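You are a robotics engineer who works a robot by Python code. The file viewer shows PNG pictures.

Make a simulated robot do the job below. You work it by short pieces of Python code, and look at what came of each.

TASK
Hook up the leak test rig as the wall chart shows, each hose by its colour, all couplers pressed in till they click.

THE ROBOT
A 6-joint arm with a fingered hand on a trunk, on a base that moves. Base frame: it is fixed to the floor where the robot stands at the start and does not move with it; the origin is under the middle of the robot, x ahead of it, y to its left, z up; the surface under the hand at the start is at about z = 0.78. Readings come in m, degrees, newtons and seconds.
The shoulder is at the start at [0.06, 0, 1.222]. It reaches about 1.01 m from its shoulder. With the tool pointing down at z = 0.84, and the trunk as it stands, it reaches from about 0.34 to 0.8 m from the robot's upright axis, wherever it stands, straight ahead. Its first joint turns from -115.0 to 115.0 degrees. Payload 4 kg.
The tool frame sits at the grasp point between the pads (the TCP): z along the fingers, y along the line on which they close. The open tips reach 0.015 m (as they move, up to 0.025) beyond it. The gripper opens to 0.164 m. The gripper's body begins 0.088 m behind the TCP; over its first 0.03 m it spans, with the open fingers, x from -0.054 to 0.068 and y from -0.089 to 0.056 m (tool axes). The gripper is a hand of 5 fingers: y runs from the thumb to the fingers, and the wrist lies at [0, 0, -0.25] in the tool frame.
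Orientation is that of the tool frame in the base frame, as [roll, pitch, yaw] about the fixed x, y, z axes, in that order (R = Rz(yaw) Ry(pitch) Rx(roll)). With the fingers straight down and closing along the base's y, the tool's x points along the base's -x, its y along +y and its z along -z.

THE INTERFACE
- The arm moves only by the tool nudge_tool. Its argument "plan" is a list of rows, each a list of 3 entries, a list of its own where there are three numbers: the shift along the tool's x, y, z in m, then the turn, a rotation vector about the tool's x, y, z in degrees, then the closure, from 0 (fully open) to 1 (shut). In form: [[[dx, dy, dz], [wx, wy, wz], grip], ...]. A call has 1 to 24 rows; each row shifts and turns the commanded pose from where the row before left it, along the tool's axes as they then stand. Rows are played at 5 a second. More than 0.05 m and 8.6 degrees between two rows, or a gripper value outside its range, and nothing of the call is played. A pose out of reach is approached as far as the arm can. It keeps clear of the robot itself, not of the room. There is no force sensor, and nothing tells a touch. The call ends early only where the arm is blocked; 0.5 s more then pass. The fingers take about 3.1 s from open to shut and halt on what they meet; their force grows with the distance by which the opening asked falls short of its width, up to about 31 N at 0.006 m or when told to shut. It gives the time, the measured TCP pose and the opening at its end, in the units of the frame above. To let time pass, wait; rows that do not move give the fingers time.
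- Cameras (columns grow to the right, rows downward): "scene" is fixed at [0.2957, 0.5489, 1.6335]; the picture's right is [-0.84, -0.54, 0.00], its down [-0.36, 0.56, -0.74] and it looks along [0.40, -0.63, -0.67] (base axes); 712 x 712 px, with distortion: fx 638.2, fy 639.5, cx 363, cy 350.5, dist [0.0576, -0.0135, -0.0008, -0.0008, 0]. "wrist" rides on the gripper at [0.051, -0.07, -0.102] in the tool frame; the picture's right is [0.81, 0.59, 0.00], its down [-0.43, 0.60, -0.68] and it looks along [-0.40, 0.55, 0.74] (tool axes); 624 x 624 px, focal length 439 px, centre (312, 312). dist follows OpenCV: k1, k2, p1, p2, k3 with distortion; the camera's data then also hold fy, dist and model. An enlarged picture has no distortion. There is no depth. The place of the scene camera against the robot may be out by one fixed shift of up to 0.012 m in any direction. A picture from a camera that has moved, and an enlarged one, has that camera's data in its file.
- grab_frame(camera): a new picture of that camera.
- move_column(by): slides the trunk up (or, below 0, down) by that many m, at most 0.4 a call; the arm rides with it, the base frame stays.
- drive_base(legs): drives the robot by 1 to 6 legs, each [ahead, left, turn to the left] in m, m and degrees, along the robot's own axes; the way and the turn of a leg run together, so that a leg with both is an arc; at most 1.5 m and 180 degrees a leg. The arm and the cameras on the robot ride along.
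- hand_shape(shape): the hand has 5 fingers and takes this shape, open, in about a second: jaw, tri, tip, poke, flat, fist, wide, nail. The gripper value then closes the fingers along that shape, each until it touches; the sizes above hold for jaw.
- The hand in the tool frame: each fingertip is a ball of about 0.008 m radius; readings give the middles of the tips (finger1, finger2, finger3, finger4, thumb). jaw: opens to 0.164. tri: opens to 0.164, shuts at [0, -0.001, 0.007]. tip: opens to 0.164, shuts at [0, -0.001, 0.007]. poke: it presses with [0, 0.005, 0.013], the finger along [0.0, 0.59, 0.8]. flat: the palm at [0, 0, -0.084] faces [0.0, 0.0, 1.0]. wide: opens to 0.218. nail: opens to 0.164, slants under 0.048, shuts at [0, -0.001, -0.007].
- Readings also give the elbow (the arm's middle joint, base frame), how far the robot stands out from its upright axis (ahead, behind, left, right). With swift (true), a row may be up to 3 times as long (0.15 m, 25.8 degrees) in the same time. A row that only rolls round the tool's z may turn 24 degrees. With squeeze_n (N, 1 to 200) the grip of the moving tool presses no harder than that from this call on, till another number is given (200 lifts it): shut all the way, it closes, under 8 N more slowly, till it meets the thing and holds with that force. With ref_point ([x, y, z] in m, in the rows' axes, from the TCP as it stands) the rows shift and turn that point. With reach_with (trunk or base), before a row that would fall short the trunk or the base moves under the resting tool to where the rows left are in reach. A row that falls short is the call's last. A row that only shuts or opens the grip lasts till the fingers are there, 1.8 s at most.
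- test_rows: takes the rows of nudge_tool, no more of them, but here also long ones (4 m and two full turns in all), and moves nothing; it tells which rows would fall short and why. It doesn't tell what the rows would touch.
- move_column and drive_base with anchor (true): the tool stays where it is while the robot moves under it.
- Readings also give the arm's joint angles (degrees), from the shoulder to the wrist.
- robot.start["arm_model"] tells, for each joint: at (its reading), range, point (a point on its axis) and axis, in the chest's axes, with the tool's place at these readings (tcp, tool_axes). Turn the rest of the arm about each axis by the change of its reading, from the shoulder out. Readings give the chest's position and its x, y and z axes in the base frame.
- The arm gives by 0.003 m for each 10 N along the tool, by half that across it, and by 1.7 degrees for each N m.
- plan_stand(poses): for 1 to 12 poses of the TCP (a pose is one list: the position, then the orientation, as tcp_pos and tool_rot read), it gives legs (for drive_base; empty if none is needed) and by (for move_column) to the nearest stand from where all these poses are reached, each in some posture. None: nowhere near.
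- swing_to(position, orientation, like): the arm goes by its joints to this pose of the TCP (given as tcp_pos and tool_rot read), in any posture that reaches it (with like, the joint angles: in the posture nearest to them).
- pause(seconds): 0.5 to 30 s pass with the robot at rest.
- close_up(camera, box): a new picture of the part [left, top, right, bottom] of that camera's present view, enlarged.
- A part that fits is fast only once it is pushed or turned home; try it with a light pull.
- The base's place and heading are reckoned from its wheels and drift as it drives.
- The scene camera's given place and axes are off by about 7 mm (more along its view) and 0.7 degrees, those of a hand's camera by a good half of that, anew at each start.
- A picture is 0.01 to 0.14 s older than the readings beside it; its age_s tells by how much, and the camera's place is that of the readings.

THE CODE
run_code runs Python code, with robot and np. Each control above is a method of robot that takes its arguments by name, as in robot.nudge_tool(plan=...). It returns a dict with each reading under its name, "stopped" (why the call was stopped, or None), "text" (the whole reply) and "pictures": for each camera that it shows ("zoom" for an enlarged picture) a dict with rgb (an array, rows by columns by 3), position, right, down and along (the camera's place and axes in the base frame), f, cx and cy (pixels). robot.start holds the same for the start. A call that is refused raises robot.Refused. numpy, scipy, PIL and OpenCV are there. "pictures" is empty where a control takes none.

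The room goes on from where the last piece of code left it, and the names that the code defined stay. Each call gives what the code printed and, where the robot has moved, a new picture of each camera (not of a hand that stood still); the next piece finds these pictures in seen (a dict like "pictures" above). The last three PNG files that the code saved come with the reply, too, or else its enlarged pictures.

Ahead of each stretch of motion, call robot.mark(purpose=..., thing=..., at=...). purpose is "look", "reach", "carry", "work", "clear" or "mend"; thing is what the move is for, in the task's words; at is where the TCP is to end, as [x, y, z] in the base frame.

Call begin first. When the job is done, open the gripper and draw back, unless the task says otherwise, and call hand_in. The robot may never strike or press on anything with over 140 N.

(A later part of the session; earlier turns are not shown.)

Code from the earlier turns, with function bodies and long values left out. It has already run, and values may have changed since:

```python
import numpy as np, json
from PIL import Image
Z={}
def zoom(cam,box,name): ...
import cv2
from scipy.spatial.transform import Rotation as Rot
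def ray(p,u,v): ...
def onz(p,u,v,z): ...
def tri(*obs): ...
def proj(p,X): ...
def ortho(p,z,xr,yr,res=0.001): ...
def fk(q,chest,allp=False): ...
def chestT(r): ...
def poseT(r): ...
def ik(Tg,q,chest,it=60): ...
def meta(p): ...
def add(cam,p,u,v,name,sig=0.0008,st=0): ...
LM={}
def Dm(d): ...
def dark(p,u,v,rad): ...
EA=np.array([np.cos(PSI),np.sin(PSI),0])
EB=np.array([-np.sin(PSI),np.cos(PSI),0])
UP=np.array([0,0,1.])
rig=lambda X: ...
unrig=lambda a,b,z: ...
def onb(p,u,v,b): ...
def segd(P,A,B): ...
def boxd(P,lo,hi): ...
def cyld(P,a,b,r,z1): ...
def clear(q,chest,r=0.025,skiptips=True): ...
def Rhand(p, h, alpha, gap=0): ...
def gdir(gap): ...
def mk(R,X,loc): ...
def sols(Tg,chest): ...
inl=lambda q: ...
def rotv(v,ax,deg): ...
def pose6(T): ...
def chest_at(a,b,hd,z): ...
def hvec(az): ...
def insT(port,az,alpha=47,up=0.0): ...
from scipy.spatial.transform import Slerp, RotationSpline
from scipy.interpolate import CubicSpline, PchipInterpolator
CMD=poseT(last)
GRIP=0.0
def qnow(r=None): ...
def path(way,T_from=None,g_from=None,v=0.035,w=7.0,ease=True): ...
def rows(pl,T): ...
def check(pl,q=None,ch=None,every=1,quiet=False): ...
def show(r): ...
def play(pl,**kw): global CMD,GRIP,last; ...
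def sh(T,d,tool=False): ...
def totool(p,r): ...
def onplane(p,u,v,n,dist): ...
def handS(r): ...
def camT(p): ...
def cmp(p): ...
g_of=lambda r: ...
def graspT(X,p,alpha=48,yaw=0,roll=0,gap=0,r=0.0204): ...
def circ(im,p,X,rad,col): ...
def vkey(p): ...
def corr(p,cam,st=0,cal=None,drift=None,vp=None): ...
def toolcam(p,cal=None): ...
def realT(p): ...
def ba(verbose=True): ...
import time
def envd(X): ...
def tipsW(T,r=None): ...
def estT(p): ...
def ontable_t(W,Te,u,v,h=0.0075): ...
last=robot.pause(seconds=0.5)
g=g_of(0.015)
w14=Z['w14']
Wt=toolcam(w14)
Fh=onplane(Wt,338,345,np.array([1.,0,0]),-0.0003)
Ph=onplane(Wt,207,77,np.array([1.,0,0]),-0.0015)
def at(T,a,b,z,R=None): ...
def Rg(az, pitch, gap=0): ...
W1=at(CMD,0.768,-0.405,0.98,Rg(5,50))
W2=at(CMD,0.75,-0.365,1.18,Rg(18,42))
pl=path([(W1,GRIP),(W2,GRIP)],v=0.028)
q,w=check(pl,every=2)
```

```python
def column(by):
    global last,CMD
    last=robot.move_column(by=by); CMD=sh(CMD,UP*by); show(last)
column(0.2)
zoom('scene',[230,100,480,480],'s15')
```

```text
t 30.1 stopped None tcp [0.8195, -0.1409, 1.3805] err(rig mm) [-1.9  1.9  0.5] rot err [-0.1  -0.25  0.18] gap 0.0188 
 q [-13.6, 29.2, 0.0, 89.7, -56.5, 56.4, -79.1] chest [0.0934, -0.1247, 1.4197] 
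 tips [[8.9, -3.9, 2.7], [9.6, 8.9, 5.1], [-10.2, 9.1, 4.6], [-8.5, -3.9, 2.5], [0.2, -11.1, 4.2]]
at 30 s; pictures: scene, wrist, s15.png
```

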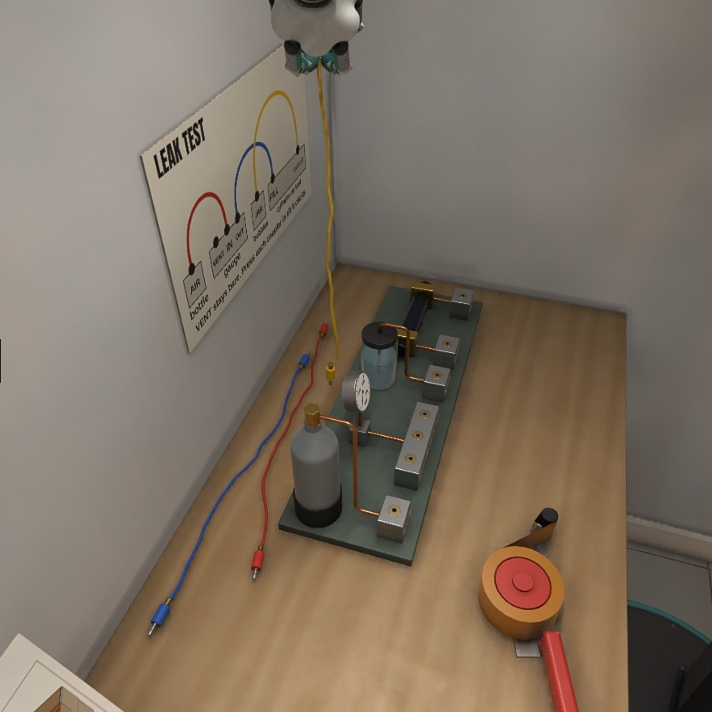

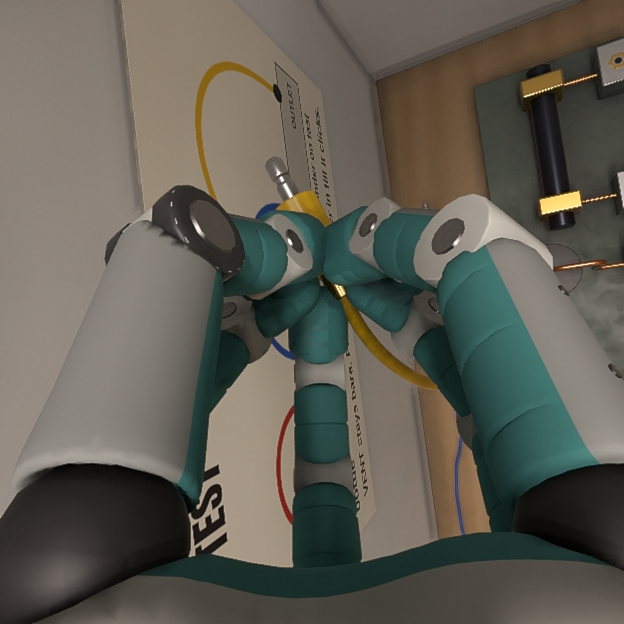

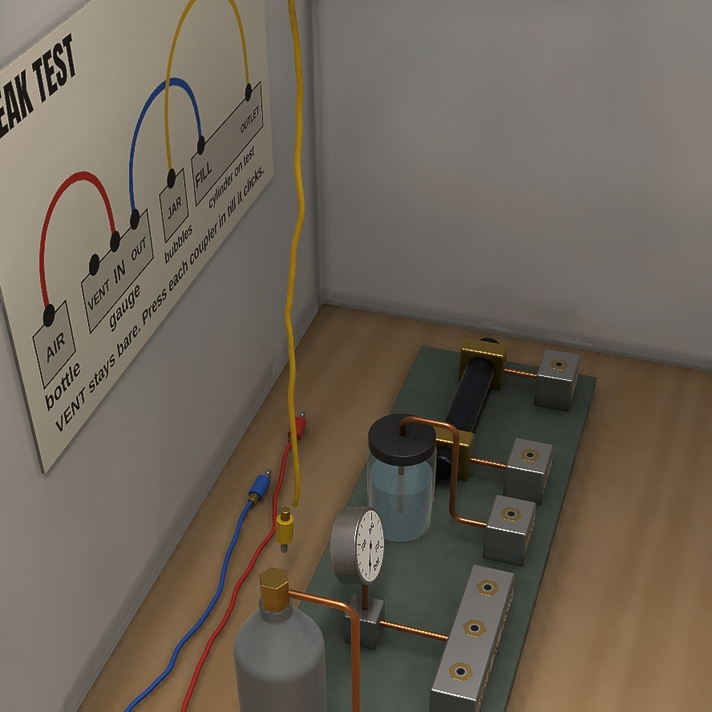

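```python
def ona(p,u,v,a):
    o,d=ray(p,u,v); return o+d*(a-o@EA)/(d@EA)
print(rig(ona(corr(Z['s15'],'scene'),284,550,0.735)))
ims=[]
for i in range(6):
    r=robot.close_up(camera='scene',box=[270,290,410,430]); pz=r['pictures']['zoom']; ims.append(cv2.resize(pz['rgb'],(356,356),interpolation=cv2.INTER_AREA)); time.sleep(0.15)
Image.fromarray(np.vstack([np.hstack(ims[:3]),np.hstack(ims[3:])])).save('sw.png'); Z['sw']=pz
```

```text
[ 0.735  -0.2471  0.8762]
at 34 s; pictures: sw.png
```

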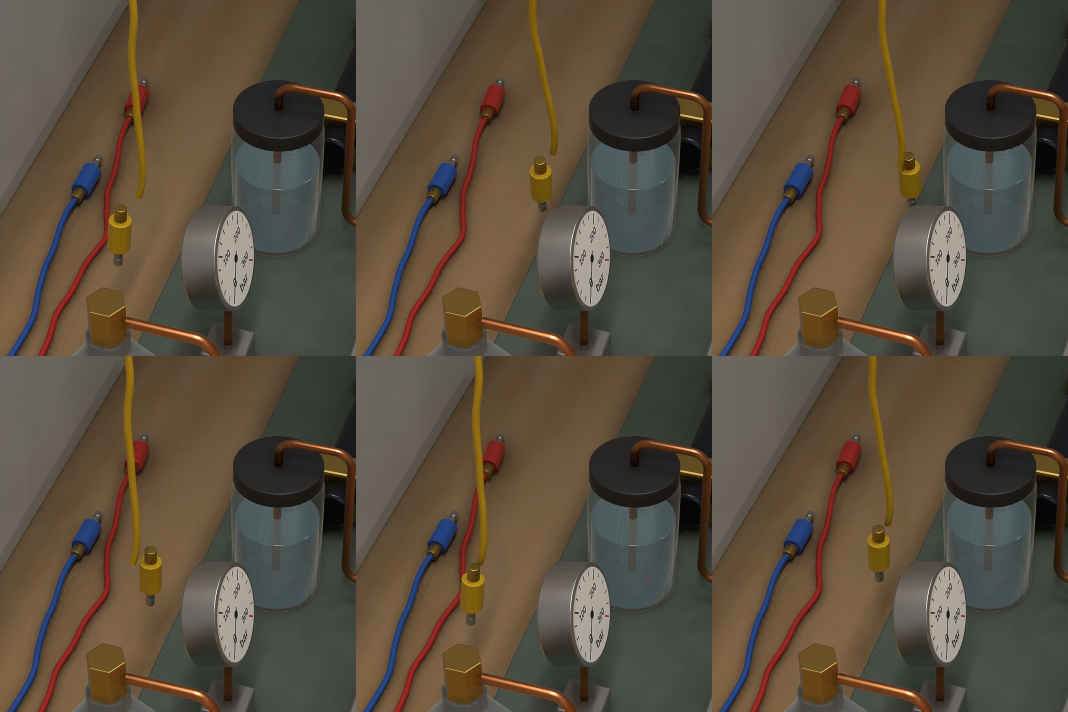

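```python
print(rig(ona(corr(Z['sw'],'scene'),330,470,0.735)))
def Rins(dv,az):
    # tool orientation that points the held coupler's axis dv (tool frame) straight down, with the hand on side az
    dv=dv/np.linalg.norm(dv); ht=-(np.array([0,0,1.])-dv[2]*dv); ht/=np.linalg.norm(ht); hw=hvec(az)
    A=np.array([dv,ht,np.cross(dv,ht)]).T; B=np.array([-UP,hw,np.cross(-UP,hw)]).T
    return B@A.T
dh=(Ph-Fh)/np.linalg.norm(Ph-Fh)
Ri=Rins(dh,-3); Tpre=mk(Ri,LM['OUTLET']+UP*0.04,Ph)
def slerp(R0,R1,s): return Slerp([0,1],Rot.from_matrix([R0,R1]))(s).as_matrix()
W3=at(CMD,0.725,-0.36,1.50,Rg(20,38)); W4=at(CMD,0.56,-0.32,1.50,Rg(20,40)); W5=at(CMD,0.455,-0.29,1.35,Rg(10,50))
W6=at(CMD,0.455,-0.42,1.19,Rg(15,75)); W7=at(CMD,0.50,-0.57,1.03,slerp(W6[:3,:3],Ri,0.62))
pl1=path([(W3,GRIP),(W4,GRIP),(W5,GRIP)],v=0.028)
q,w=check(pl1,every=2)
pl2=path([(W6,GRIP),(W7,GRIP),(Tpre,GRIP)],W5,v=0.028)
q,w=check(pl2,q,every=2)
```

```text
[ 0.735  -0.3344  0.8209]
0 [ 0.75  -0.365  1.399] [-14  28  88 -56  58 -81]   (0.062, 'wall', 'f')
2 [ 0.741 -0.363  1.467] [-14  23  87 -55  61 -87]   (0.071, 'wall', 'f')
4 [ 0.726 -0.36   1.5  ] [-15  19  89 -56  63 -88]   (0.087, 'wall', 'f')
6 [ 0.69  -0.352  1.5  ] [-15  13  97 -56  62 -86]   (0.124, 'wall', 'f')
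8 [ 0.629 -0.338  1.5  ] [-17   4 108 -56  62 -84]   (0.184, 'wall', 'f')
10 [ 0.571 -0.323  1.5  ] [-19  -6 117 -55  63 -83]   (0.242, 'wall', 'f')
12 [ 0.533 -0.312  1.491] [-20 -10 122 -52  65 -82]   (0.279, 'wall', 'f')
14 [ 0.499 -0.303  1.454] [-21 -12 128 -50  65 -77]   (0.31, 'wall', 'f')
16 [ 0.471 -0.295  1.398] [-22 -12 135 -49  62 -70]   (0.336, 'wall', 'f')
18 [ 0.455 -0.29   1.35 ] [-22  -9 139 -49  58 -64]   (0.351, 'wall', 'f')
0 [ 0.454 -0.299  1.338] [-19  -8 140 -49  54 -66]   (0.352, 'wall', 'f')
2 [ 0.452 -0.336  1.292] [ -8  -4 141 -48  42 -74]   (0.353, 'wall', 'f')
4 [ 0.452 -0.371  1.248] [  2   3 139 -43  32 -86]   (0.31, 'side', 'cam')
6 [ 0.454 -0.405  1.207] [  11   11  135  -33   25 -103]   (0.26, 'side', 'cam')
8 [ 0.457 -0.437  1.171] [  19   19  130  -18   22 -117]   (0.218, 'side', 'cam')
10 [ 0.463 -0.469  1.138] [  25   26  124    1   19 -129]   (0.187, 'side', 'cam')
12 [ 0.471 -0.5    1.108] [  31   34  118   21   20 -141]   (0.161, 'side', 'cam')
14 [ 0.481 -0.529  1.078] [  35   41  112   38   23 -148]   (0.143, 'side', 'cam')
16 [ 0.493 -0.556  1.049] [  39   48  105   51   26 -151]   (0.112, 'side', 'wrist')
18 [ 0.505 -0.579  1.017] [  42   56   99   62   30 -151]   (0.083, 'side', 'wrist')
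20 [ 0.519 -0.601  0.986] [  43   63   92   72   33 -149]   (0.062, 'side', 'wrist')
22 [ 0.535 -0.62   0.954] [  45   70   86   81   36 -145]   (0.049, 'side', 'wrist')
24 [ 0.549 -0.633  0.93 ] [  45   76   81   88   38 -142]   (0.044, 'side', 'wrist')
at 34 s; pictures: none, as the robot has not moved
```

```python
W3=at(CMD,0.725,-0.368,1.52,Rg(20,38)); W4=at(CMD,0.57,-0.355,1.52,Rg(20,40)); W5=at(CMD,0.455,-0.305,1.345,Rg(10,50))
pl1=path([(W3,GRIP),(W4,GRIP),(W5,GRIP)],v=0.024)
q,w=check(pl1,every=6); print(len(pl1))
print(robot.test_rows(plan=rows(pl1[:24],CMD))['text'])
play(pl1)
```

```text
0 [ 0.75  -0.365  1.397] [-14  28  88 -56  58 -81]   (0.062, 'wall', 'f')
6 [ 0.721 -0.368  1.52 ] [-14  17  88 -55  63 -91]   (0.092, 'wall', 'f')
12 [ 0.575 -0.356  1.52 ] [-14  -6 115 -54  61 -89]   (0.238, 'wall', 'f')
18 [ 0.487 -0.327  1.442] [-17 -13 131 -50  62 -79]   (0.321, 'wall', 'f')
22 [ 0.455 -0.305  1.345] [-19  -8 140 -51  55 -65]   (0.351, 'wall', 'f')
23
every row is in reach
fingertips at the last pose, as now bent (base frame): [[0.514, -0.174, 1.345], [0.509, -0.166, 1.336], [0.527, -0.158, 1.335], [0.53, -0.166, 1.345], [0.525, -0.176, 1.349]]
t 42.2 stopped None tcp [0.518, -0.1667, 1.3456] err(rig mm) [-3.7  0.9  0.6] rot err [ 0.1  -0.1  -0.27] gap 0.0179 
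 q [-19.0, -8.8, 0.0, 140.3, -50.9, 55.4, -64.3] chest [0.0904, -0.1239, 1.4203] 
 tips [[8.9, -3.9, 2.7], [9.2, 9.1, 4.1], [-9.1, 8.4, 5.3], [-8.5, -3.9, 2.5], [0.2, -11.1, 4.2]]
at 42 s; pictures: scene, wrist
```

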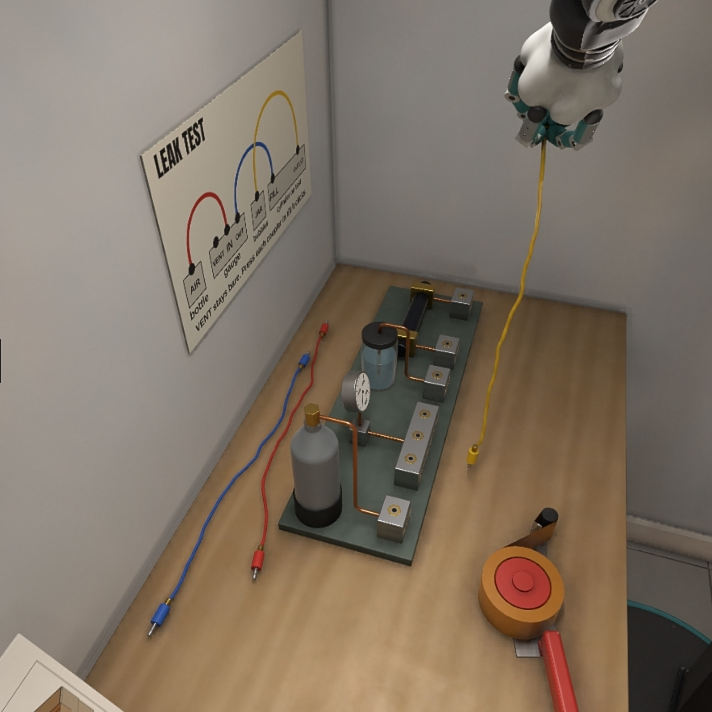

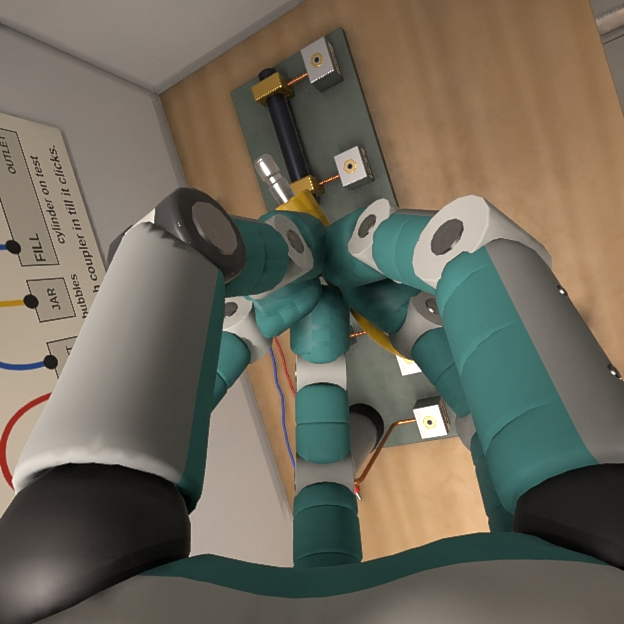

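```python
W6=at(CMD,0.455,-0.40,1.19,Rg(15,70)); W6b=at(CMD,0.465,-0.50,1.06,Rg(25,88))
pl=path([(W6,GRIP),(W6b,GRIP)],v=0.035)
play(pl)
zoom('wrist',[180,130,480,430],'w16'); zoom('scene',[400,150,712,500],'s16')
```

```text
t 48.1 stopped None tcp [0.5842, -0.3497, 1.0606] err(rig mm) [-1.   1.7  0.6] rot err [0.   0.   0.13] gap 0.0184 
 q [27.0, 42.2, 0.0, 111.7, -1.8, 24.1, -156.3] chest [0.0923, -0.1263, 1.4216] 
 tips [[8.9, -3.9, 2.7], [9.2, 9.1, 4.1], [-9.1, 8.4, 5.3], [-8.5, -3.9, 2.5], [0.2, -11.1, 4.2]]
at 48 s; pictures: scene, wrist, w16.png, s16.png
```

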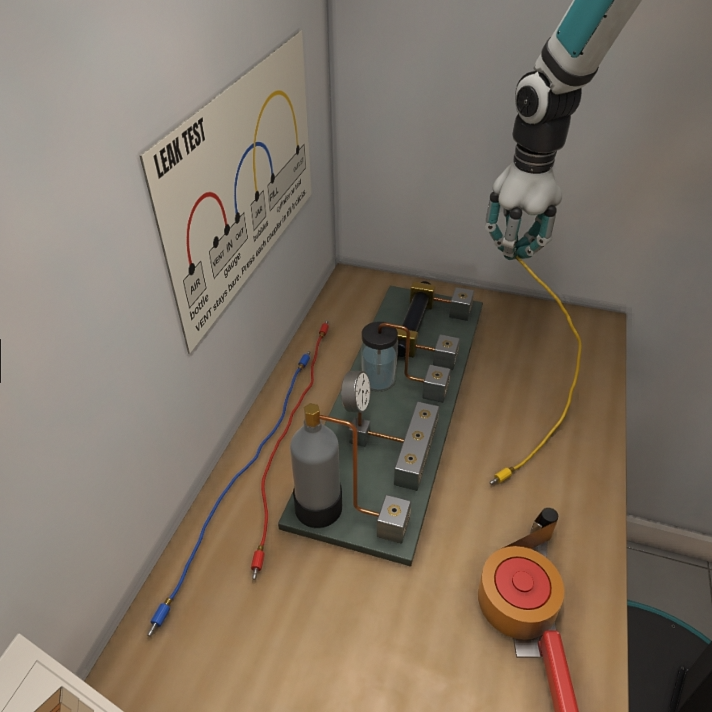

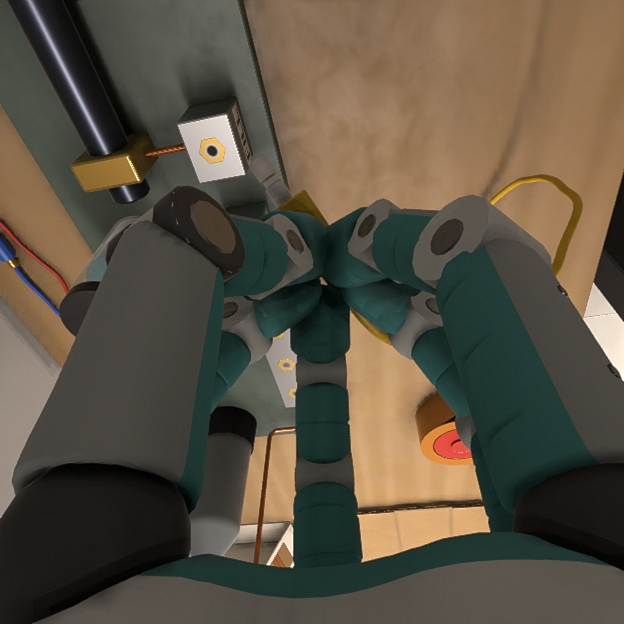

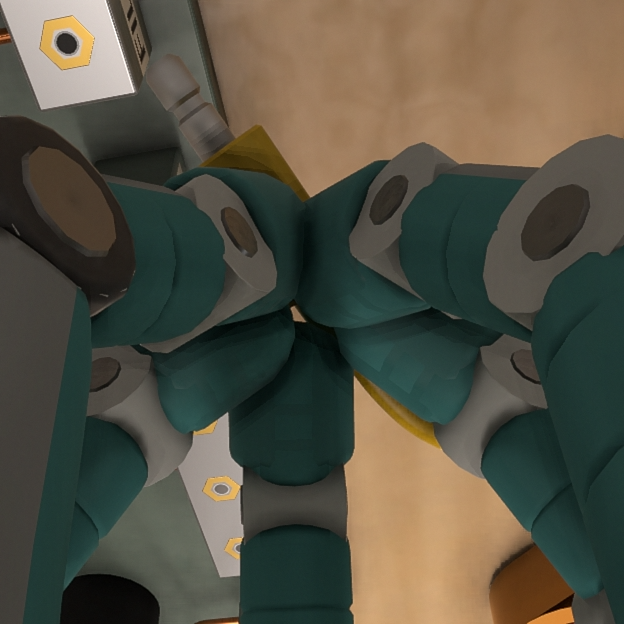

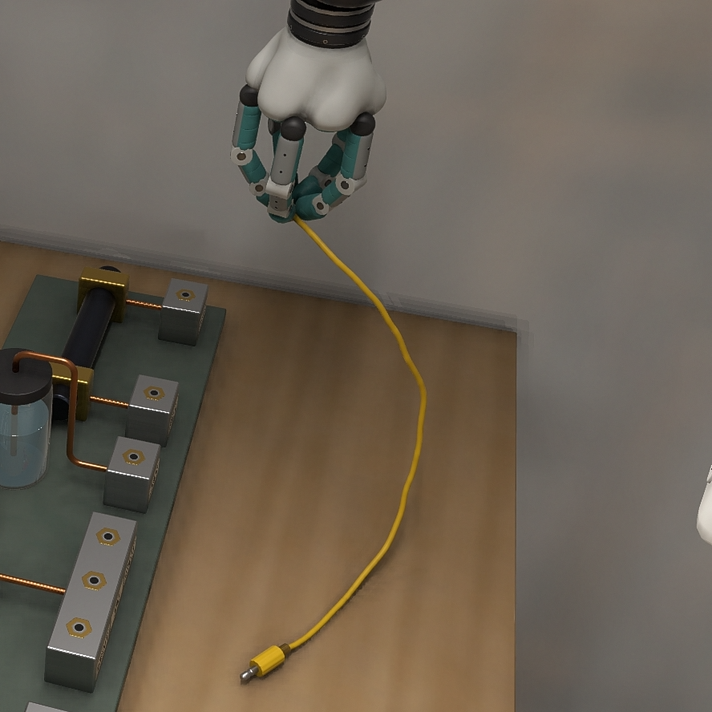

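```python
zoom('wrist',[235,140,345,250],'w17'); zoom('scene',[470,180,580,290],'s17')
for n in ('w17',):
    im=Z[n]['rgb'].astype(float); im=np.clip(im*2.0,0,255).astype(np.uint8); Image.fromarray(im).save(n+'.png')
zoom('wrist',[170,85,270,185],'w18'); im=Z['w18']['rgb'].astype(float); Image.fromarray(np.clip(im*1.5,0,255).astype(np.uint8)).save('w18.png')
```

```text
at 48 s; pictures: s17.png, w17.png, w18.png
```

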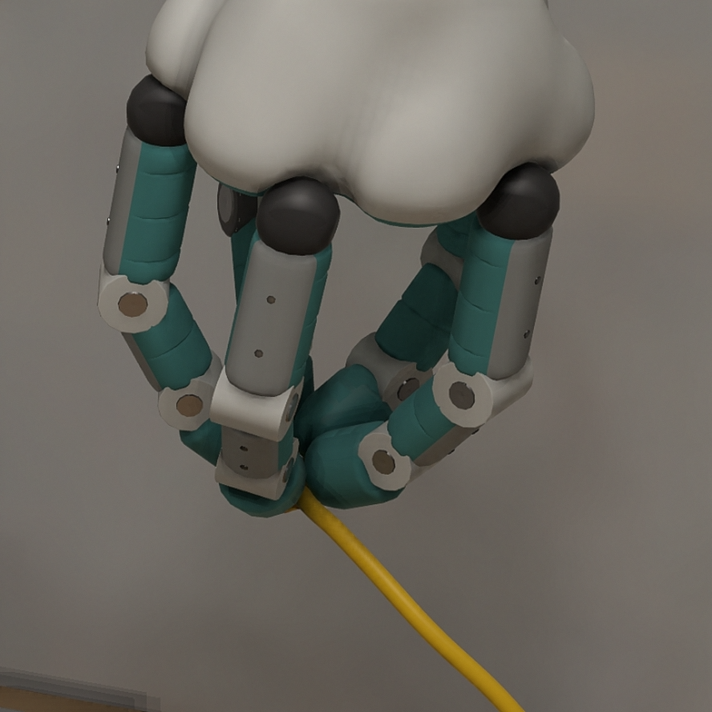

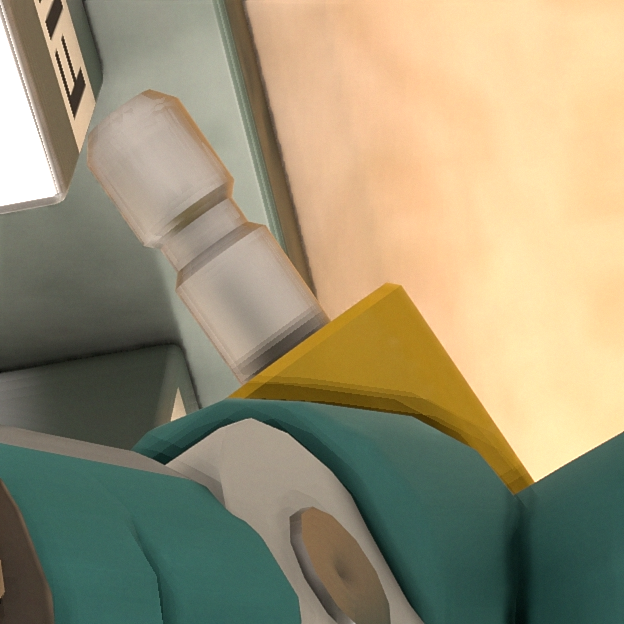

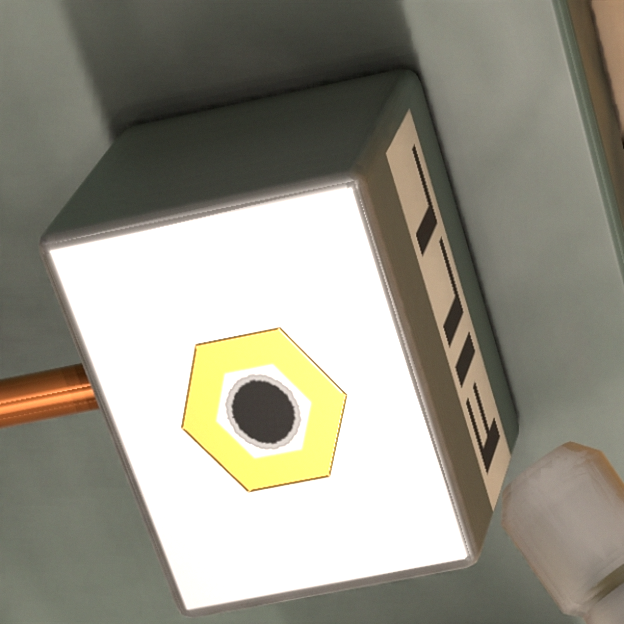

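```python
Wt=toolcam(Z['w17'])
def atdepth(W,u,v,z):
    o,d=ray(W,u,v); return o+d*z/(d@W['along'])
Fc=atdepth(Wt,287,352,Wt['f']*0.0061/108*1.03); o,dF=ray(Wt,287,352); o,dP=ray(Wt,117,112)
tP=(Fc-o)@dF/(dP@dF); Pt=o+dP*tP; dh=(Pt-Fc)/np.linalg.norm(Pt-Fc)
print(Fc,Pt,np.linalg.norm(Pt-Fc),dh,np.degrees(np.arccos(dh[2])))
Fe=Fc-0.036*dh; print('ferrule end',Fe)
for t in last['fingertips']:
    v=np.array(t)-Fe; print('along',round(v@dh*1000,1),'radial',round(np.linalg.norm(v-(v@dh)*dh)*1000,1),np.round((v-(v@dh)*dh)*1000,1))
Te=estT(Z['w17']); sc=corr(Z['s17'],'scene'); im=Z['s17']['rgb'].copy()
for t in last['fingertips']: circ(im,sc,Te[:3,:3]@np.array(t)+Te[:3,3],0.008,(255,0,0))
for s,rad in [(0,0.004),(0.01,0.0075),(0.036,0.0075),(0.049,0.003)]: circ(im,sc,Te[:3,:3]@(Fe+s*dh)+Te[:3,3],rad,(255,255,255))
Image.fromarray(im).save('ov.png')
```

```text
[-0.0029 -0.0188  0.0258] [-0.0035 -0.0339  0.0316] 0.016216084575649943 [-0.0365 -0.9336  0.3564] 69.12140770010024
ferrule end [-0.0016  0.0148  0.013 ]
along 13.4 radial 19.7 [ 11.   -6.2 -15.1]
along 1.8 radial 15.0 [10.9 -4.1 -9.5]
along 3.5 radial 12.0 [-7.3 -3.1 -9. ]
along 14.0 radial 17.7 [ -6.4  -5.7 -15.5]
along 21.0 radial 17.7 [  2.6  -6.3 -16.3]
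at 48 s; pictures: ov.png
```

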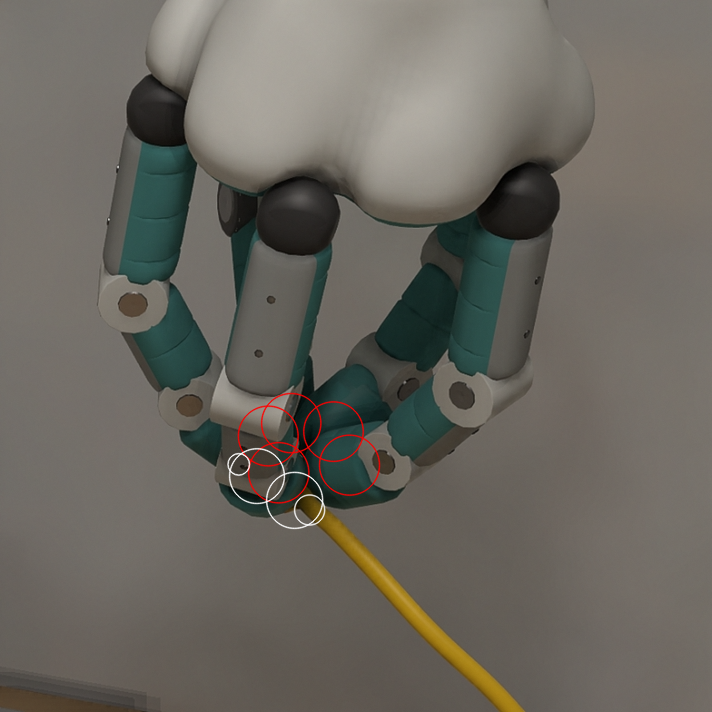

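```python
Fc=atdepth(Wt,287,352,0.142); tP=(Fc-o)@dF/(dP@dF); Ph=o+dP*tP; dh=(Ph-Fc)/np.linalg.norm(Ph-Fc); print(Fc,Ph,dh)
ch=chestT(last)
for dz in (0,-0.12):
  c2=sh(ch,UP*dz)
  for az in (-5,5,15,25):
    Tin=mk(Rins(dh,az),LM['OUTLET']-UP*0.016,Ph); q,e=ik(Tin,[50,80,85,90,45,-145],c2)
    T=fk(q,c2);H=handS(0.01);Xs=H[:,:3]@T[:3,:3].T+T[:3,3];D=envd(Xs)
    print(dz,az,np.round(q),round(e,4),clear(q,c2,0.01),{k:float(round((D[k]-H[:,3]).min(),4)) for k in ('blocks','board','table','cyl','side')})
```

```text
[-0.0019 -0.0198  0.0232] [-0.0025 -0.0347  0.0288] [-0.0365 -0.9336  0.3564]
0 -5 [  52.  100.   57.   98.   64. -154.] 0.0 (0.032, 'side', 'wrist') {'blocks': 0.0073, 'board': 0.0404, 'table': 0.0354, 'cyl': 0.0552, 'side': 0.0321}
0 5 [  50.   97.   68.  113.   62. -163.] 0.0 (0.035, 'table', 'cam') {'blocks': 0.0073, 'board': 0.04, 'table': 0.0354, 'cyl': 0.055, 'side': 0.0536}
0 15 [  47.   95.   75.  129.   63. -170.] 0.0 (0.035, 'table', 'cam') {'blocks': 0.0067, 'board': 0.0382, 'table': 0.0354, 'cyl': 0.0537, 'side': 0.0655}
0 25 [  42.   94.   81.  145.   65. -174.] 0.0 (0.035, 'table', 'cam') {'blocks': 0.0043, 'board': 0.0352, 'table': 0.0354, 'cyl': 0.0524, 'side': 0.0783}
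-0.12 -5 [  52.   80.   80.   99.   65. -157.] 0.0 (0.032, 'side', 'wrist') {'blocks': 0.0073, 'board': 0.0404, 'table': 0.0354, 'cyl': 0.0552, 'side': 0.0321}
-0.12 5 [  50.   77.   89.  113.   63. -164.] 0.0 (0.035, 'table', 'cam') {'blocks': 0.0073, 'board': 0.04, 'table': 0.0354, 'cyl': 0.055, 'side': 0.0536}
-0.12 15 [  47.   75.   95.  129.   63. -170.] 0.0 (0.035, 'table', 'cam') {'blocks': 0.0067, 'board': 0.0382, 'table': 0.0354, 'cyl': 0.0537, 'side': 0.0655}
-0.12 25 [  42.   74.  100.  145.   65. -175.] 0.0 (0.035, 'table', 'cam') {'blocks': 0.0043, 'board': 0.0352, 'table': 0.0354, 'cyl': 0.0524, 'side': 0.0783}
at 48 s; pictures: none, as the robot has not moved
```

```python
Ri=Rins(dh,-2); Tpre=mk(Ri,LM['OUTLET']+UP*0.03,Ph)
Wm=at(CMD,0.515,-0.585,0.985,slerp(CMD[:3,:3],Ri,0.6))
pl=path([(Wm,GRIP),(Tpre,GRIP)],v=0.025,w=6.5)
q,w=check(pl)
qs=[];q=qnow()
for T,g in pl: q,e=ik(T,q,ch); qs.append(q)
if all(inl(q) for q in qs) and w[0]>0.02:
    play(pl); zoom('wrist',[180,100,420,340],'w19'); zoom('scene',[420,220,530,330],'s19')
```

```text
0 [ 0.467 -0.504  1.058] [  28   43  110    3   25 -159]   (0.119, 'side', 'cam')
1 [ 0.472 -0.512  1.052] [  30   45  107   11   27 -164]   (0.108, 'side', 'cam')
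2 [ 0.476 -0.519  1.047] [  33   47  105   19   30 -168]   (0.098, 'side', 'cam')
3 [ 0.481 -0.526  1.041] [  35   49  102   25   32 -170]   (0.089, 'side', 'cam')
4 [ 0.485 -0.534  1.035] [  37   52  100   31   35 -172]  LIMIT (0.083, 'side', 'cam')
5 [ 0.489 -0.541  1.029] [  38   54   97   36   37 -173]  LIMIT (0.078, 'side', 'cam')
6 [ 0.493 -0.548  1.023] [  40   56   95   41   40 -173]  LIMIT (0.069, 'side', 'wrist')
7 [ 0.497 -0.555  1.016] [  42   59   92   46   42 -173]  LIMIT (0.056, 'side', 'wrist')
8 [ 0.501 -0.562  1.01 ] [  43   61   90   50   44 -173]  LIMIT (0.045, 'side', 'wrist')
9 [ 0.505 -0.569  1.003] [  45   64   88   55   47 -173]  LIMIT (0.035, 'side', 'wrist')
10 [ 0.509 -0.575  0.996] [  46   66   86   59   49 -172]  LIMIT (0.027, 'side', 'wrist')
11 [ 0.513 -0.582  0.989] [  47   69   84   64   51 -171]   (0.022, 'side', 'wrist')
12 [ 0.517 -0.588  0.981] [  48   71   83   68   53 -170]   (0.018, 'side', 'wrist')
13 [ 0.521 -0.595  0.974] [  49   74   81   72   54 -169]   (0.016, 'side', 'wrist')
14 [ 0.524 -0.601  0.966] [  50   77   79   77   56 -167]   (0.016, 'side', 'wrist')
15 [ 0.528 -0.607  0.957] [  51   79   78   81   58 -166]   (0.018, 'side', 'wrist')
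16 [ 0.531 -0.613  0.949] [  51   82   76   86   59 -165]   (0.021, 'side', 'wrist')
17 [ 0.534 -0.619  0.94 ] [  51   84   74   91   61 -163]   (0.027, 'side', 'wrist')
18 [ 0.538 -0.624  0.931] [  52   87   73   95   62 -161]   (0.033, 'side', 'wrist')
19 [ 0.541 -0.63   0.922] [  51   90   71  100   63 -159]   (0.041, 'side', 'wrist')
20 [ 0.543 -0.633  0.917] [  51   91   71  103   64 -159]   (0.045, 'side', 'f')
at 48 s; pictures: none, as the robot has not moved
```

```python
def jpath(Tgs,gs=None,qg=None,n=None,v=0.03,w=7.0,q_from=None,T_from=None,ch=None):
    """joint-space smooth path through poses (with joint guesses qg), corrected so that it starts at the commanded pose"""
    ch=chestT(last) if ch is None else ch; Ts=CMD if T_from is None else T_from
    qs=[ik(Ts,qnow() if q_from is None else q_from,ch)[0]]
    for i,T in enumerate(Tgs):
        q,e=ik(T,qs[-1] if qg is None or qg[i] is None else qg[i],ch,100); assert e<1e-3,('unreach',i,e); qs.append(q)
    qs=np.array(qs); gs=[GRIP]+(list(gs) if gs is not None else [GRIP]*len(Tgs))
    t=np.r_[0,np.cumsum(np.abs(np.diff(qs,axis=0))@[2,2,2,0.6,1,0.5])]
    f=PchipInterpolator(t,qs); ss=np.linspace(0,t[-1],200); Tf=[fk(f(s),ch) for s in ss]; gf=np.interp(ss,t,gs); qf=f(ss)
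    ds=[max(np.linalg.norm(Tf[i+1][:3,3]-Tf[i][:3,3])/v,np.degrees(Rot.from_matrix(Tf[i][:3,:3].T@Tf[i+1][:3,:3]).magnitude())/w,abs(gf[i+1]-gf[i])/0.065,np.abs(qf[i+1]-qf[i]).max()/12) for i in range(199)]
    L=np.r_[0,np.cumsum(ds)]; n=n or int(np.ceil(L[-1]))+1; wt=np.ones(n); wt[0]=wt[-1]=0.5
    sv=np.interp(np.cumsum(wt)/wt.sum()*L[-1],L,ss)
    out=[(fk(f(s),ch),float(np.interp(s,t,gs))) for s in sv]; out[-1]=(Tgs[-1].copy(),gs[-1]); return out
pl=jpath([Tpre],qg=[[51,91,71,103,64,-159]],v=0.025,w=6.5)
q,w=check(pl,every=2)
print(len(pl),robot.test_rows(plan=rows(pl[:24],CMD))['text'])
```

```text
0 [ 0.464 -0.499  1.054] [  28   44  110    1   25 -156]   (0.125, 'side', 'cam')
2 [ 0.462 -0.495  1.03 ] [  30   48  106   10   29 -157]   (0.123, 'side', 'cam')
4 [ 0.465 -0.491  1.009] [  32   53  103   20   33 -157]   (0.126, 'side', 'cam')
6 [ 0.474 -0.487  0.989] [  34   57   99   30   36 -157]   (0.123, 'side', 'wrist')
8 [ 0.486 -0.488  0.973] [  37   62   95   40   40 -157]   (0.105, 'side', 'wrist')
10 [ 0.502 -0.493  0.959] [  39   67   91   50   44 -157]   (0.088, 'side', 'wrist')
12 [ 0.519 -0.506  0.947] [  41   71   87   60   48 -158]   (0.074, 'side', 'wrist')
14 [ 0.534 -0.525  0.938] [  44   76   83   70   51 -158]   (0.063, 'side', 'wrist')
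16 [ 0.545 -0.552  0.93 ] [  46   80   79   80   55 -158]   (0.054, 'side', 'wrist')
18 [ 0.549 -0.585  0.924] [  48   85   76   90   59 -158]   (0.048, 'side', 'wrist')
20 [ 0.545 -0.623  0.918] [  51   90   72  100   63 -158]   (0.045, 'side', 'wrist')
21 [ 0.543 -0.633  0.917] [  51   91   71  103   64 -159]   (0.045, 'side', 'f')
22 every row is in reach
fingertips at the last pose, as now bent (base frame): [[0.695, -0.448, 0.913], [0.7, -0.446, 0.925], [0.706, -0.463, 0.924], [0.7, -0.465, 0.913], [0.695, -0.456, 0.905]]
at 48 s; pictures: scene, wrist
```

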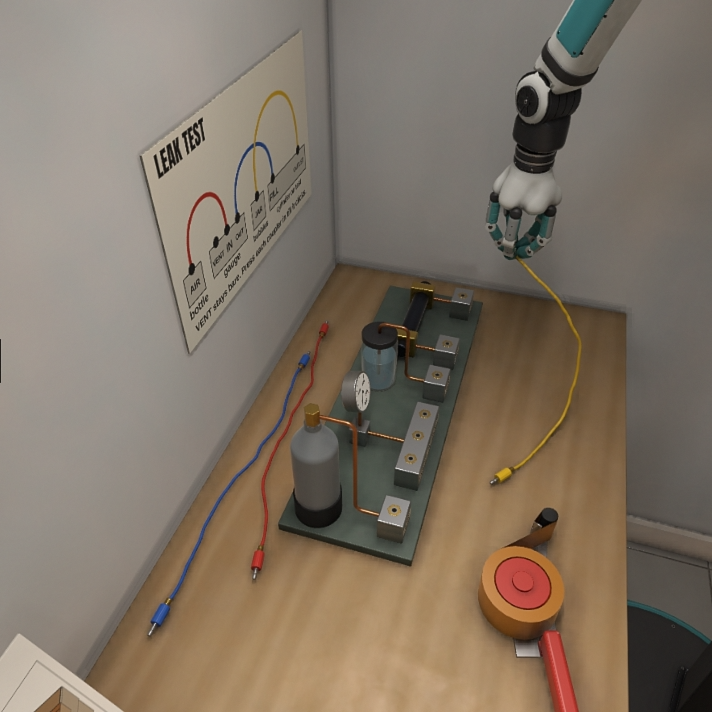

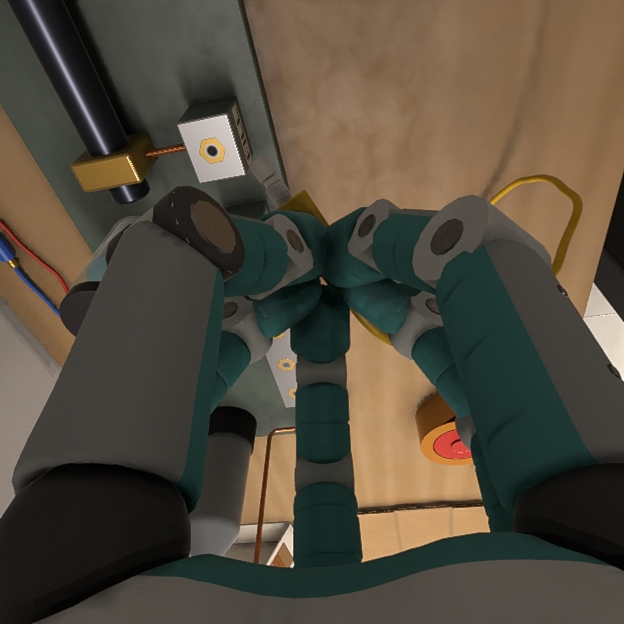

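```python
play(pl); zoom('wrist',[160,50,380,270],'w19'); zoom('scene',[420,220,530,330],'s19')
```

```text
t 54.0 stopped None tcp [0.6949, -0.4562, 0.9174] err(rig mm) [-1.7  1.4  0.3] rot err [-0.08  0.18 -0.27] gap 0.0185 
 q [51.4, 90.5, 0.0, 71.2, 102.7, 64.0, -158.9] chest [0.0931, -0.1265, 1.4207] 
 tips [[8.9, -3.9, 2.7], [8.4, 8.0, 4.0], [-9.1, 8.4, 5.3], [-8.5, -3.9, 2.5], [0.2, -11.1, 4.2]]
at 54 s; pictures: scene, wrist, w19.png, s19.png
```

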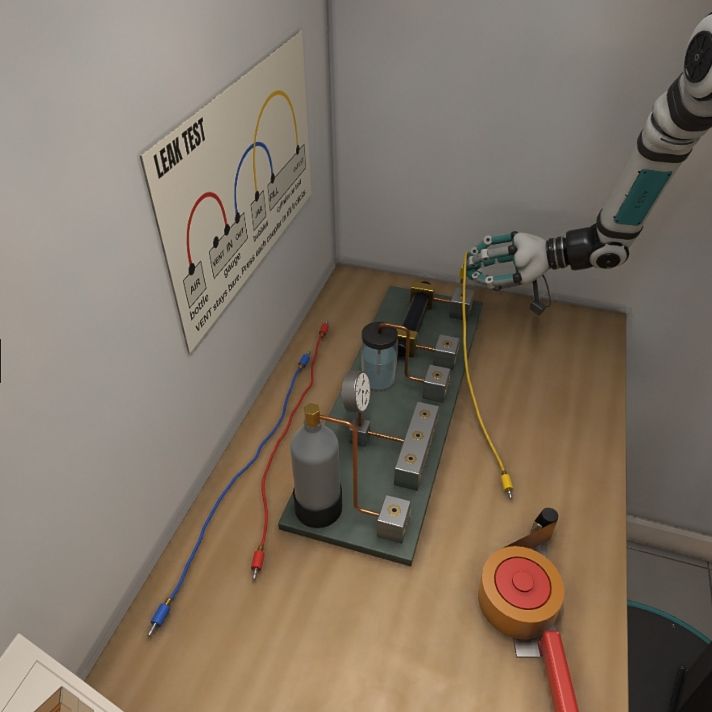

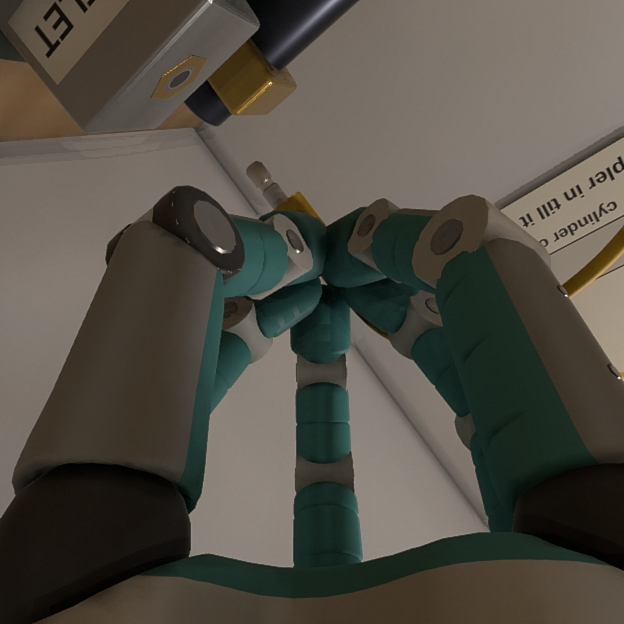

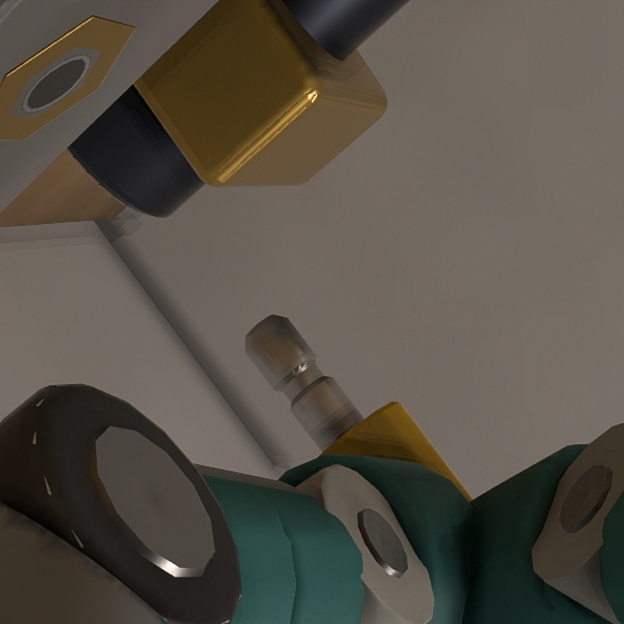

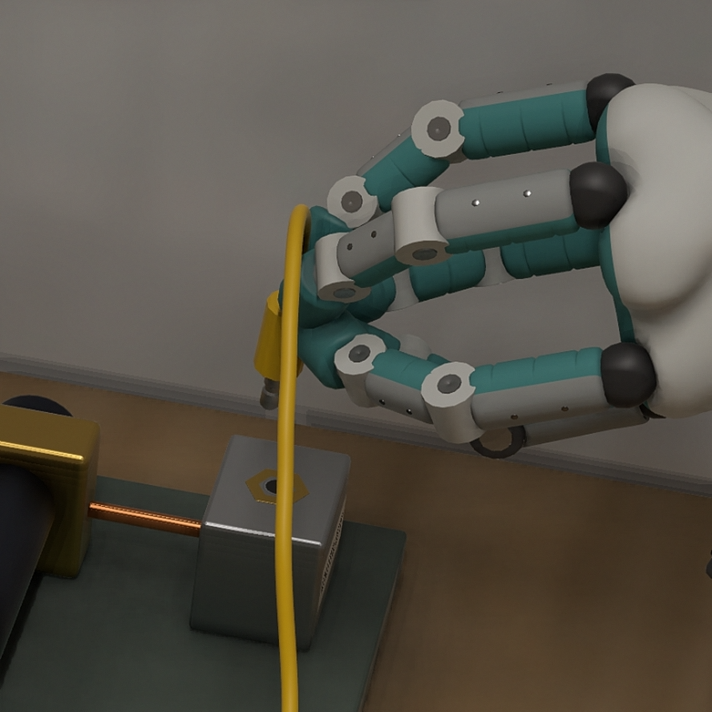

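```python
def zb(cam,box,name,gain=1.6):
    p=zoom(cam,box,name); im=p['rgb'].astype(float)/255; im=np.clip(im*gain,0,1)**0.9; Image.fromarray((im*255).astype(np.uint8)).save(name+'.png'); return p
zb('wrist',[150,50,320,220],'w20',1.8); zb('scene',[440,250,500,310],'s20',2.0); zb('wrist',[235,135,335,235],'w21',2.0)
```

```text
at 54 s; pictures: w20.png, s20.png, w21.png
```

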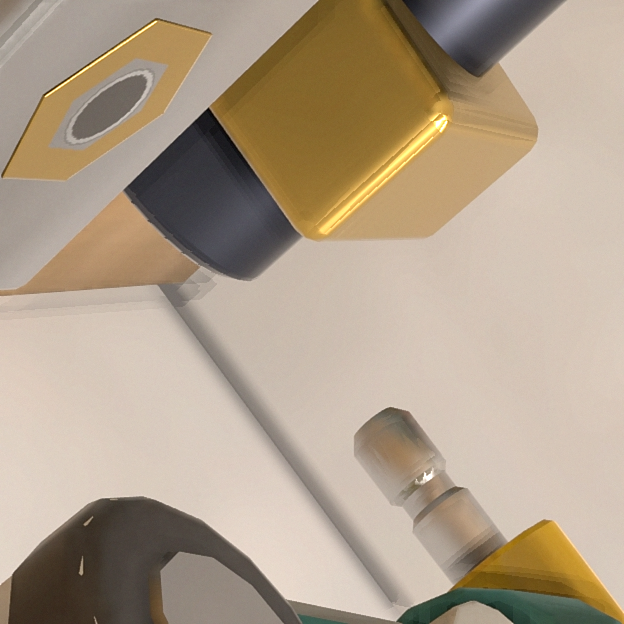

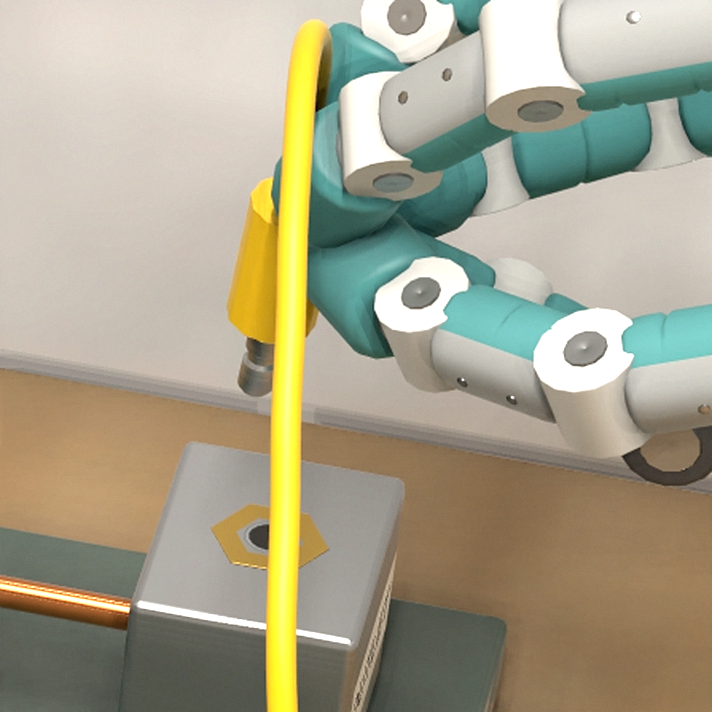

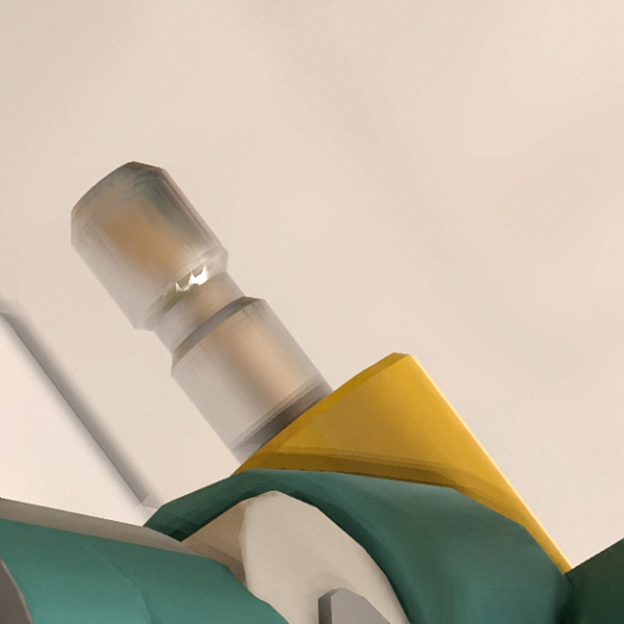

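```python
w20,s20,w21=Z['w20'],Z['s20'],Z['w21']
add('wrist',w20,109.5,107,'OUTLET',0.001)
add('wrist',Z['w18'],263,411.5,'FILL',0.0008)
for n,uv in dict(FILL=(350.5,165.5),OUTLET=(316.5,60.5)).items(): pass
ba(False)
def axis2(pw,lw,ps,ls):
    n1=np.cross(ray(pw,*lw[0])[1],ray(pw,*lw[1])[1]); n2=np.cross(ray(ps,*ls[0])[1],ray(ps,*ls[1])[1]); d=np.cross(n1,n2); d/=np.linalg.norm(d); return d if d[2]<0 else -d
wc=corr(w21,'wrist'); sc=corr(s20,'scene')
tip,e=tri((wc,104,187),(sc,254,385)); print('tip',rig(tip),e,'hole',rig(LM['OUTLET']),'diff mm',rig(tip-LM['OUTLET'])*1000)
print('hole reproj',proj(sc,LM['OUTLET']),proj(corr(w20,'wrist'),LM['OUTLET']))
ax=axis2(wc,[(104,187),(290,430)],sc,[(250,197),(229,315)]); print('axis',rig(ax))
ax2=axis2(wc,[(413,356),(568,570)],sc,[(250,197),(229,315)]); print('axis',rig(ax2))
fc,e=tri((wc,292,433),(sc,272,316)); print(rig(fc),e,np.linalg.norm(fc-tip),rig((tip-fc)/np.linalg.norm(tip-fc)))
Te=realT(w21); Ti=np.linalg.inv(Te); print('in tool',Ti[:3,:3]@tip+Ti[:3,3],Ti[:3,:3]@ax); cmp(w21)
print('depth by width',wc['f']*0.0061/118,(tip-wc['position'])@wc['along'])
```

```text
scene [-0.0065 -0.0031 -0.007   0.0047 -0.0068 -0.007 ] 
wrist [-0.004   0.0036 -0.0021 -0.     -0.0053  0.0015] [0.0005 0.0008 0.0012 0.0029 0.003  0.0027] FV [0.0022 0.005 ]
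rms 0.8412252857341208 [(53, 'wrist', 'rRf', 2.6), (50, 'wrist', 'yRtip', 2.4), (51, 'wrist', 'yRf', 1.6), (60, 'tool', 'k', 1.6), (23, 'scene', 'k', 1.5)]
tip [ 0.5617 -0.635   0.8749] [0.0001, 0.0001] hole [ 0.556  -0.6359  0.8436] diff mm [ 5.723   0.8811 31.3352]
hole reproj [269.3087 533.976 ] [109.6844 106.9545]
axis [ 0.0498 -0.0557 -0.9972]
axis [ 0.0482 -0.0364 -0.9982]
[ 0.5599 -0.6338  0.8907] [0.0002, 0.0002] 0.015913737073520867 [ 0.1098 -0.0793 -0.9908]
in tool [-0.0059 -0.0336  0.033 ] [-0.0902 -0.9131  0.3977]
cam-derived err (rig mm) [0.1 1.7 1. ] [-0.13  0.2  -0.28]  fk err [-0.   1.6  1. ]
depth by width 0.14166474576271187 0.14425217161363293
at 54 s; pictures: none, as the robot has not moved
```

```python
def align(tip,ax,goal,frac=1.0):
    rv=np.cross(ax,-UP); ang=np.arcsin(np.linalg.norm(rv)); R=Rot.from_rotvec(rv/(np.linalg.norm(rv)+1e-12)*ang*frac).as_matrix()
    D=np.eye(4); D[:3,:3]=R; D[:3,3]=goal-R@tip; return D@CMD
axm=unrig(0.065,-0.05,-0.9966); axm/=np.linalg.norm(axm)
robot.mark(purpose='work',thing='yellow hose coupler into OUTLET',at=[float(x) for x in align(tip,axm,LM['OUTLET']-UP*0.016)[:3,3]])
Ta=align(tip,axm,LM['OUTLET']+UP*0.012); Tb=align(tip,axm,LM['OUTLET']+UP*0.004)
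pl=path([(Ta,GRIP),(Tb,GRIP)],v=0.008,w=2.5); q,w=check(pl)
play(pl); zb('wrist',[215,115,335,235],'w21',2.0); zb('scene',[440,260,500,320],'s20',2.0);cmp(Z['w21'])
```

```text
0 [ 0.542 -0.634  0.914] [  51   91   70  102   63 -158]   (0.043, 'side', 'wrist')
1 [ 0.54  -0.635  0.907] [  51   91   69  101   62 -156]   (0.04, 'side', 'wrist')
2 [ 0.54  -0.636  0.901] [  51   92   68  100   61 -154]   (0.038, 'side', 'wrist')
3 [ 0.54  -0.636  0.894] [  51   93   67   99   60 -153]   (0.037, 'side', 'wrist')
4 [ 0.54  -0.636  0.891] [  51   93   67   99   60 -153]   (0.037, 'side', 'wrist')
t 55.7 stopped None tcp [0.6949, -0.4602, 0.8916] err(rig mm) [0.1 0.6 0.6] rot err [-0.15  0.13 -0.42] gap 0.0185 
 q [51.4, 93.4, 0.0, 66.6, 99.3, 60.8, -153.1] chest [0.0931, -0.1265, 1.4207] 
 tips [[8.9, -3.9, 2.7], [8.4, 8.0, 4.0], [-9.1, 8.4, 5.3], [-8.5, -3.9, 2.5], [0.2, -11.1, 4.2]]
cam-derived err (rig mm) [-0.5  0.2  1.2] [-0.37  0.08 -0.44]  fk err [0.1 1.4 0.4]
at 56 s; pictures: scene, wrist, w21.png, s20.png
```

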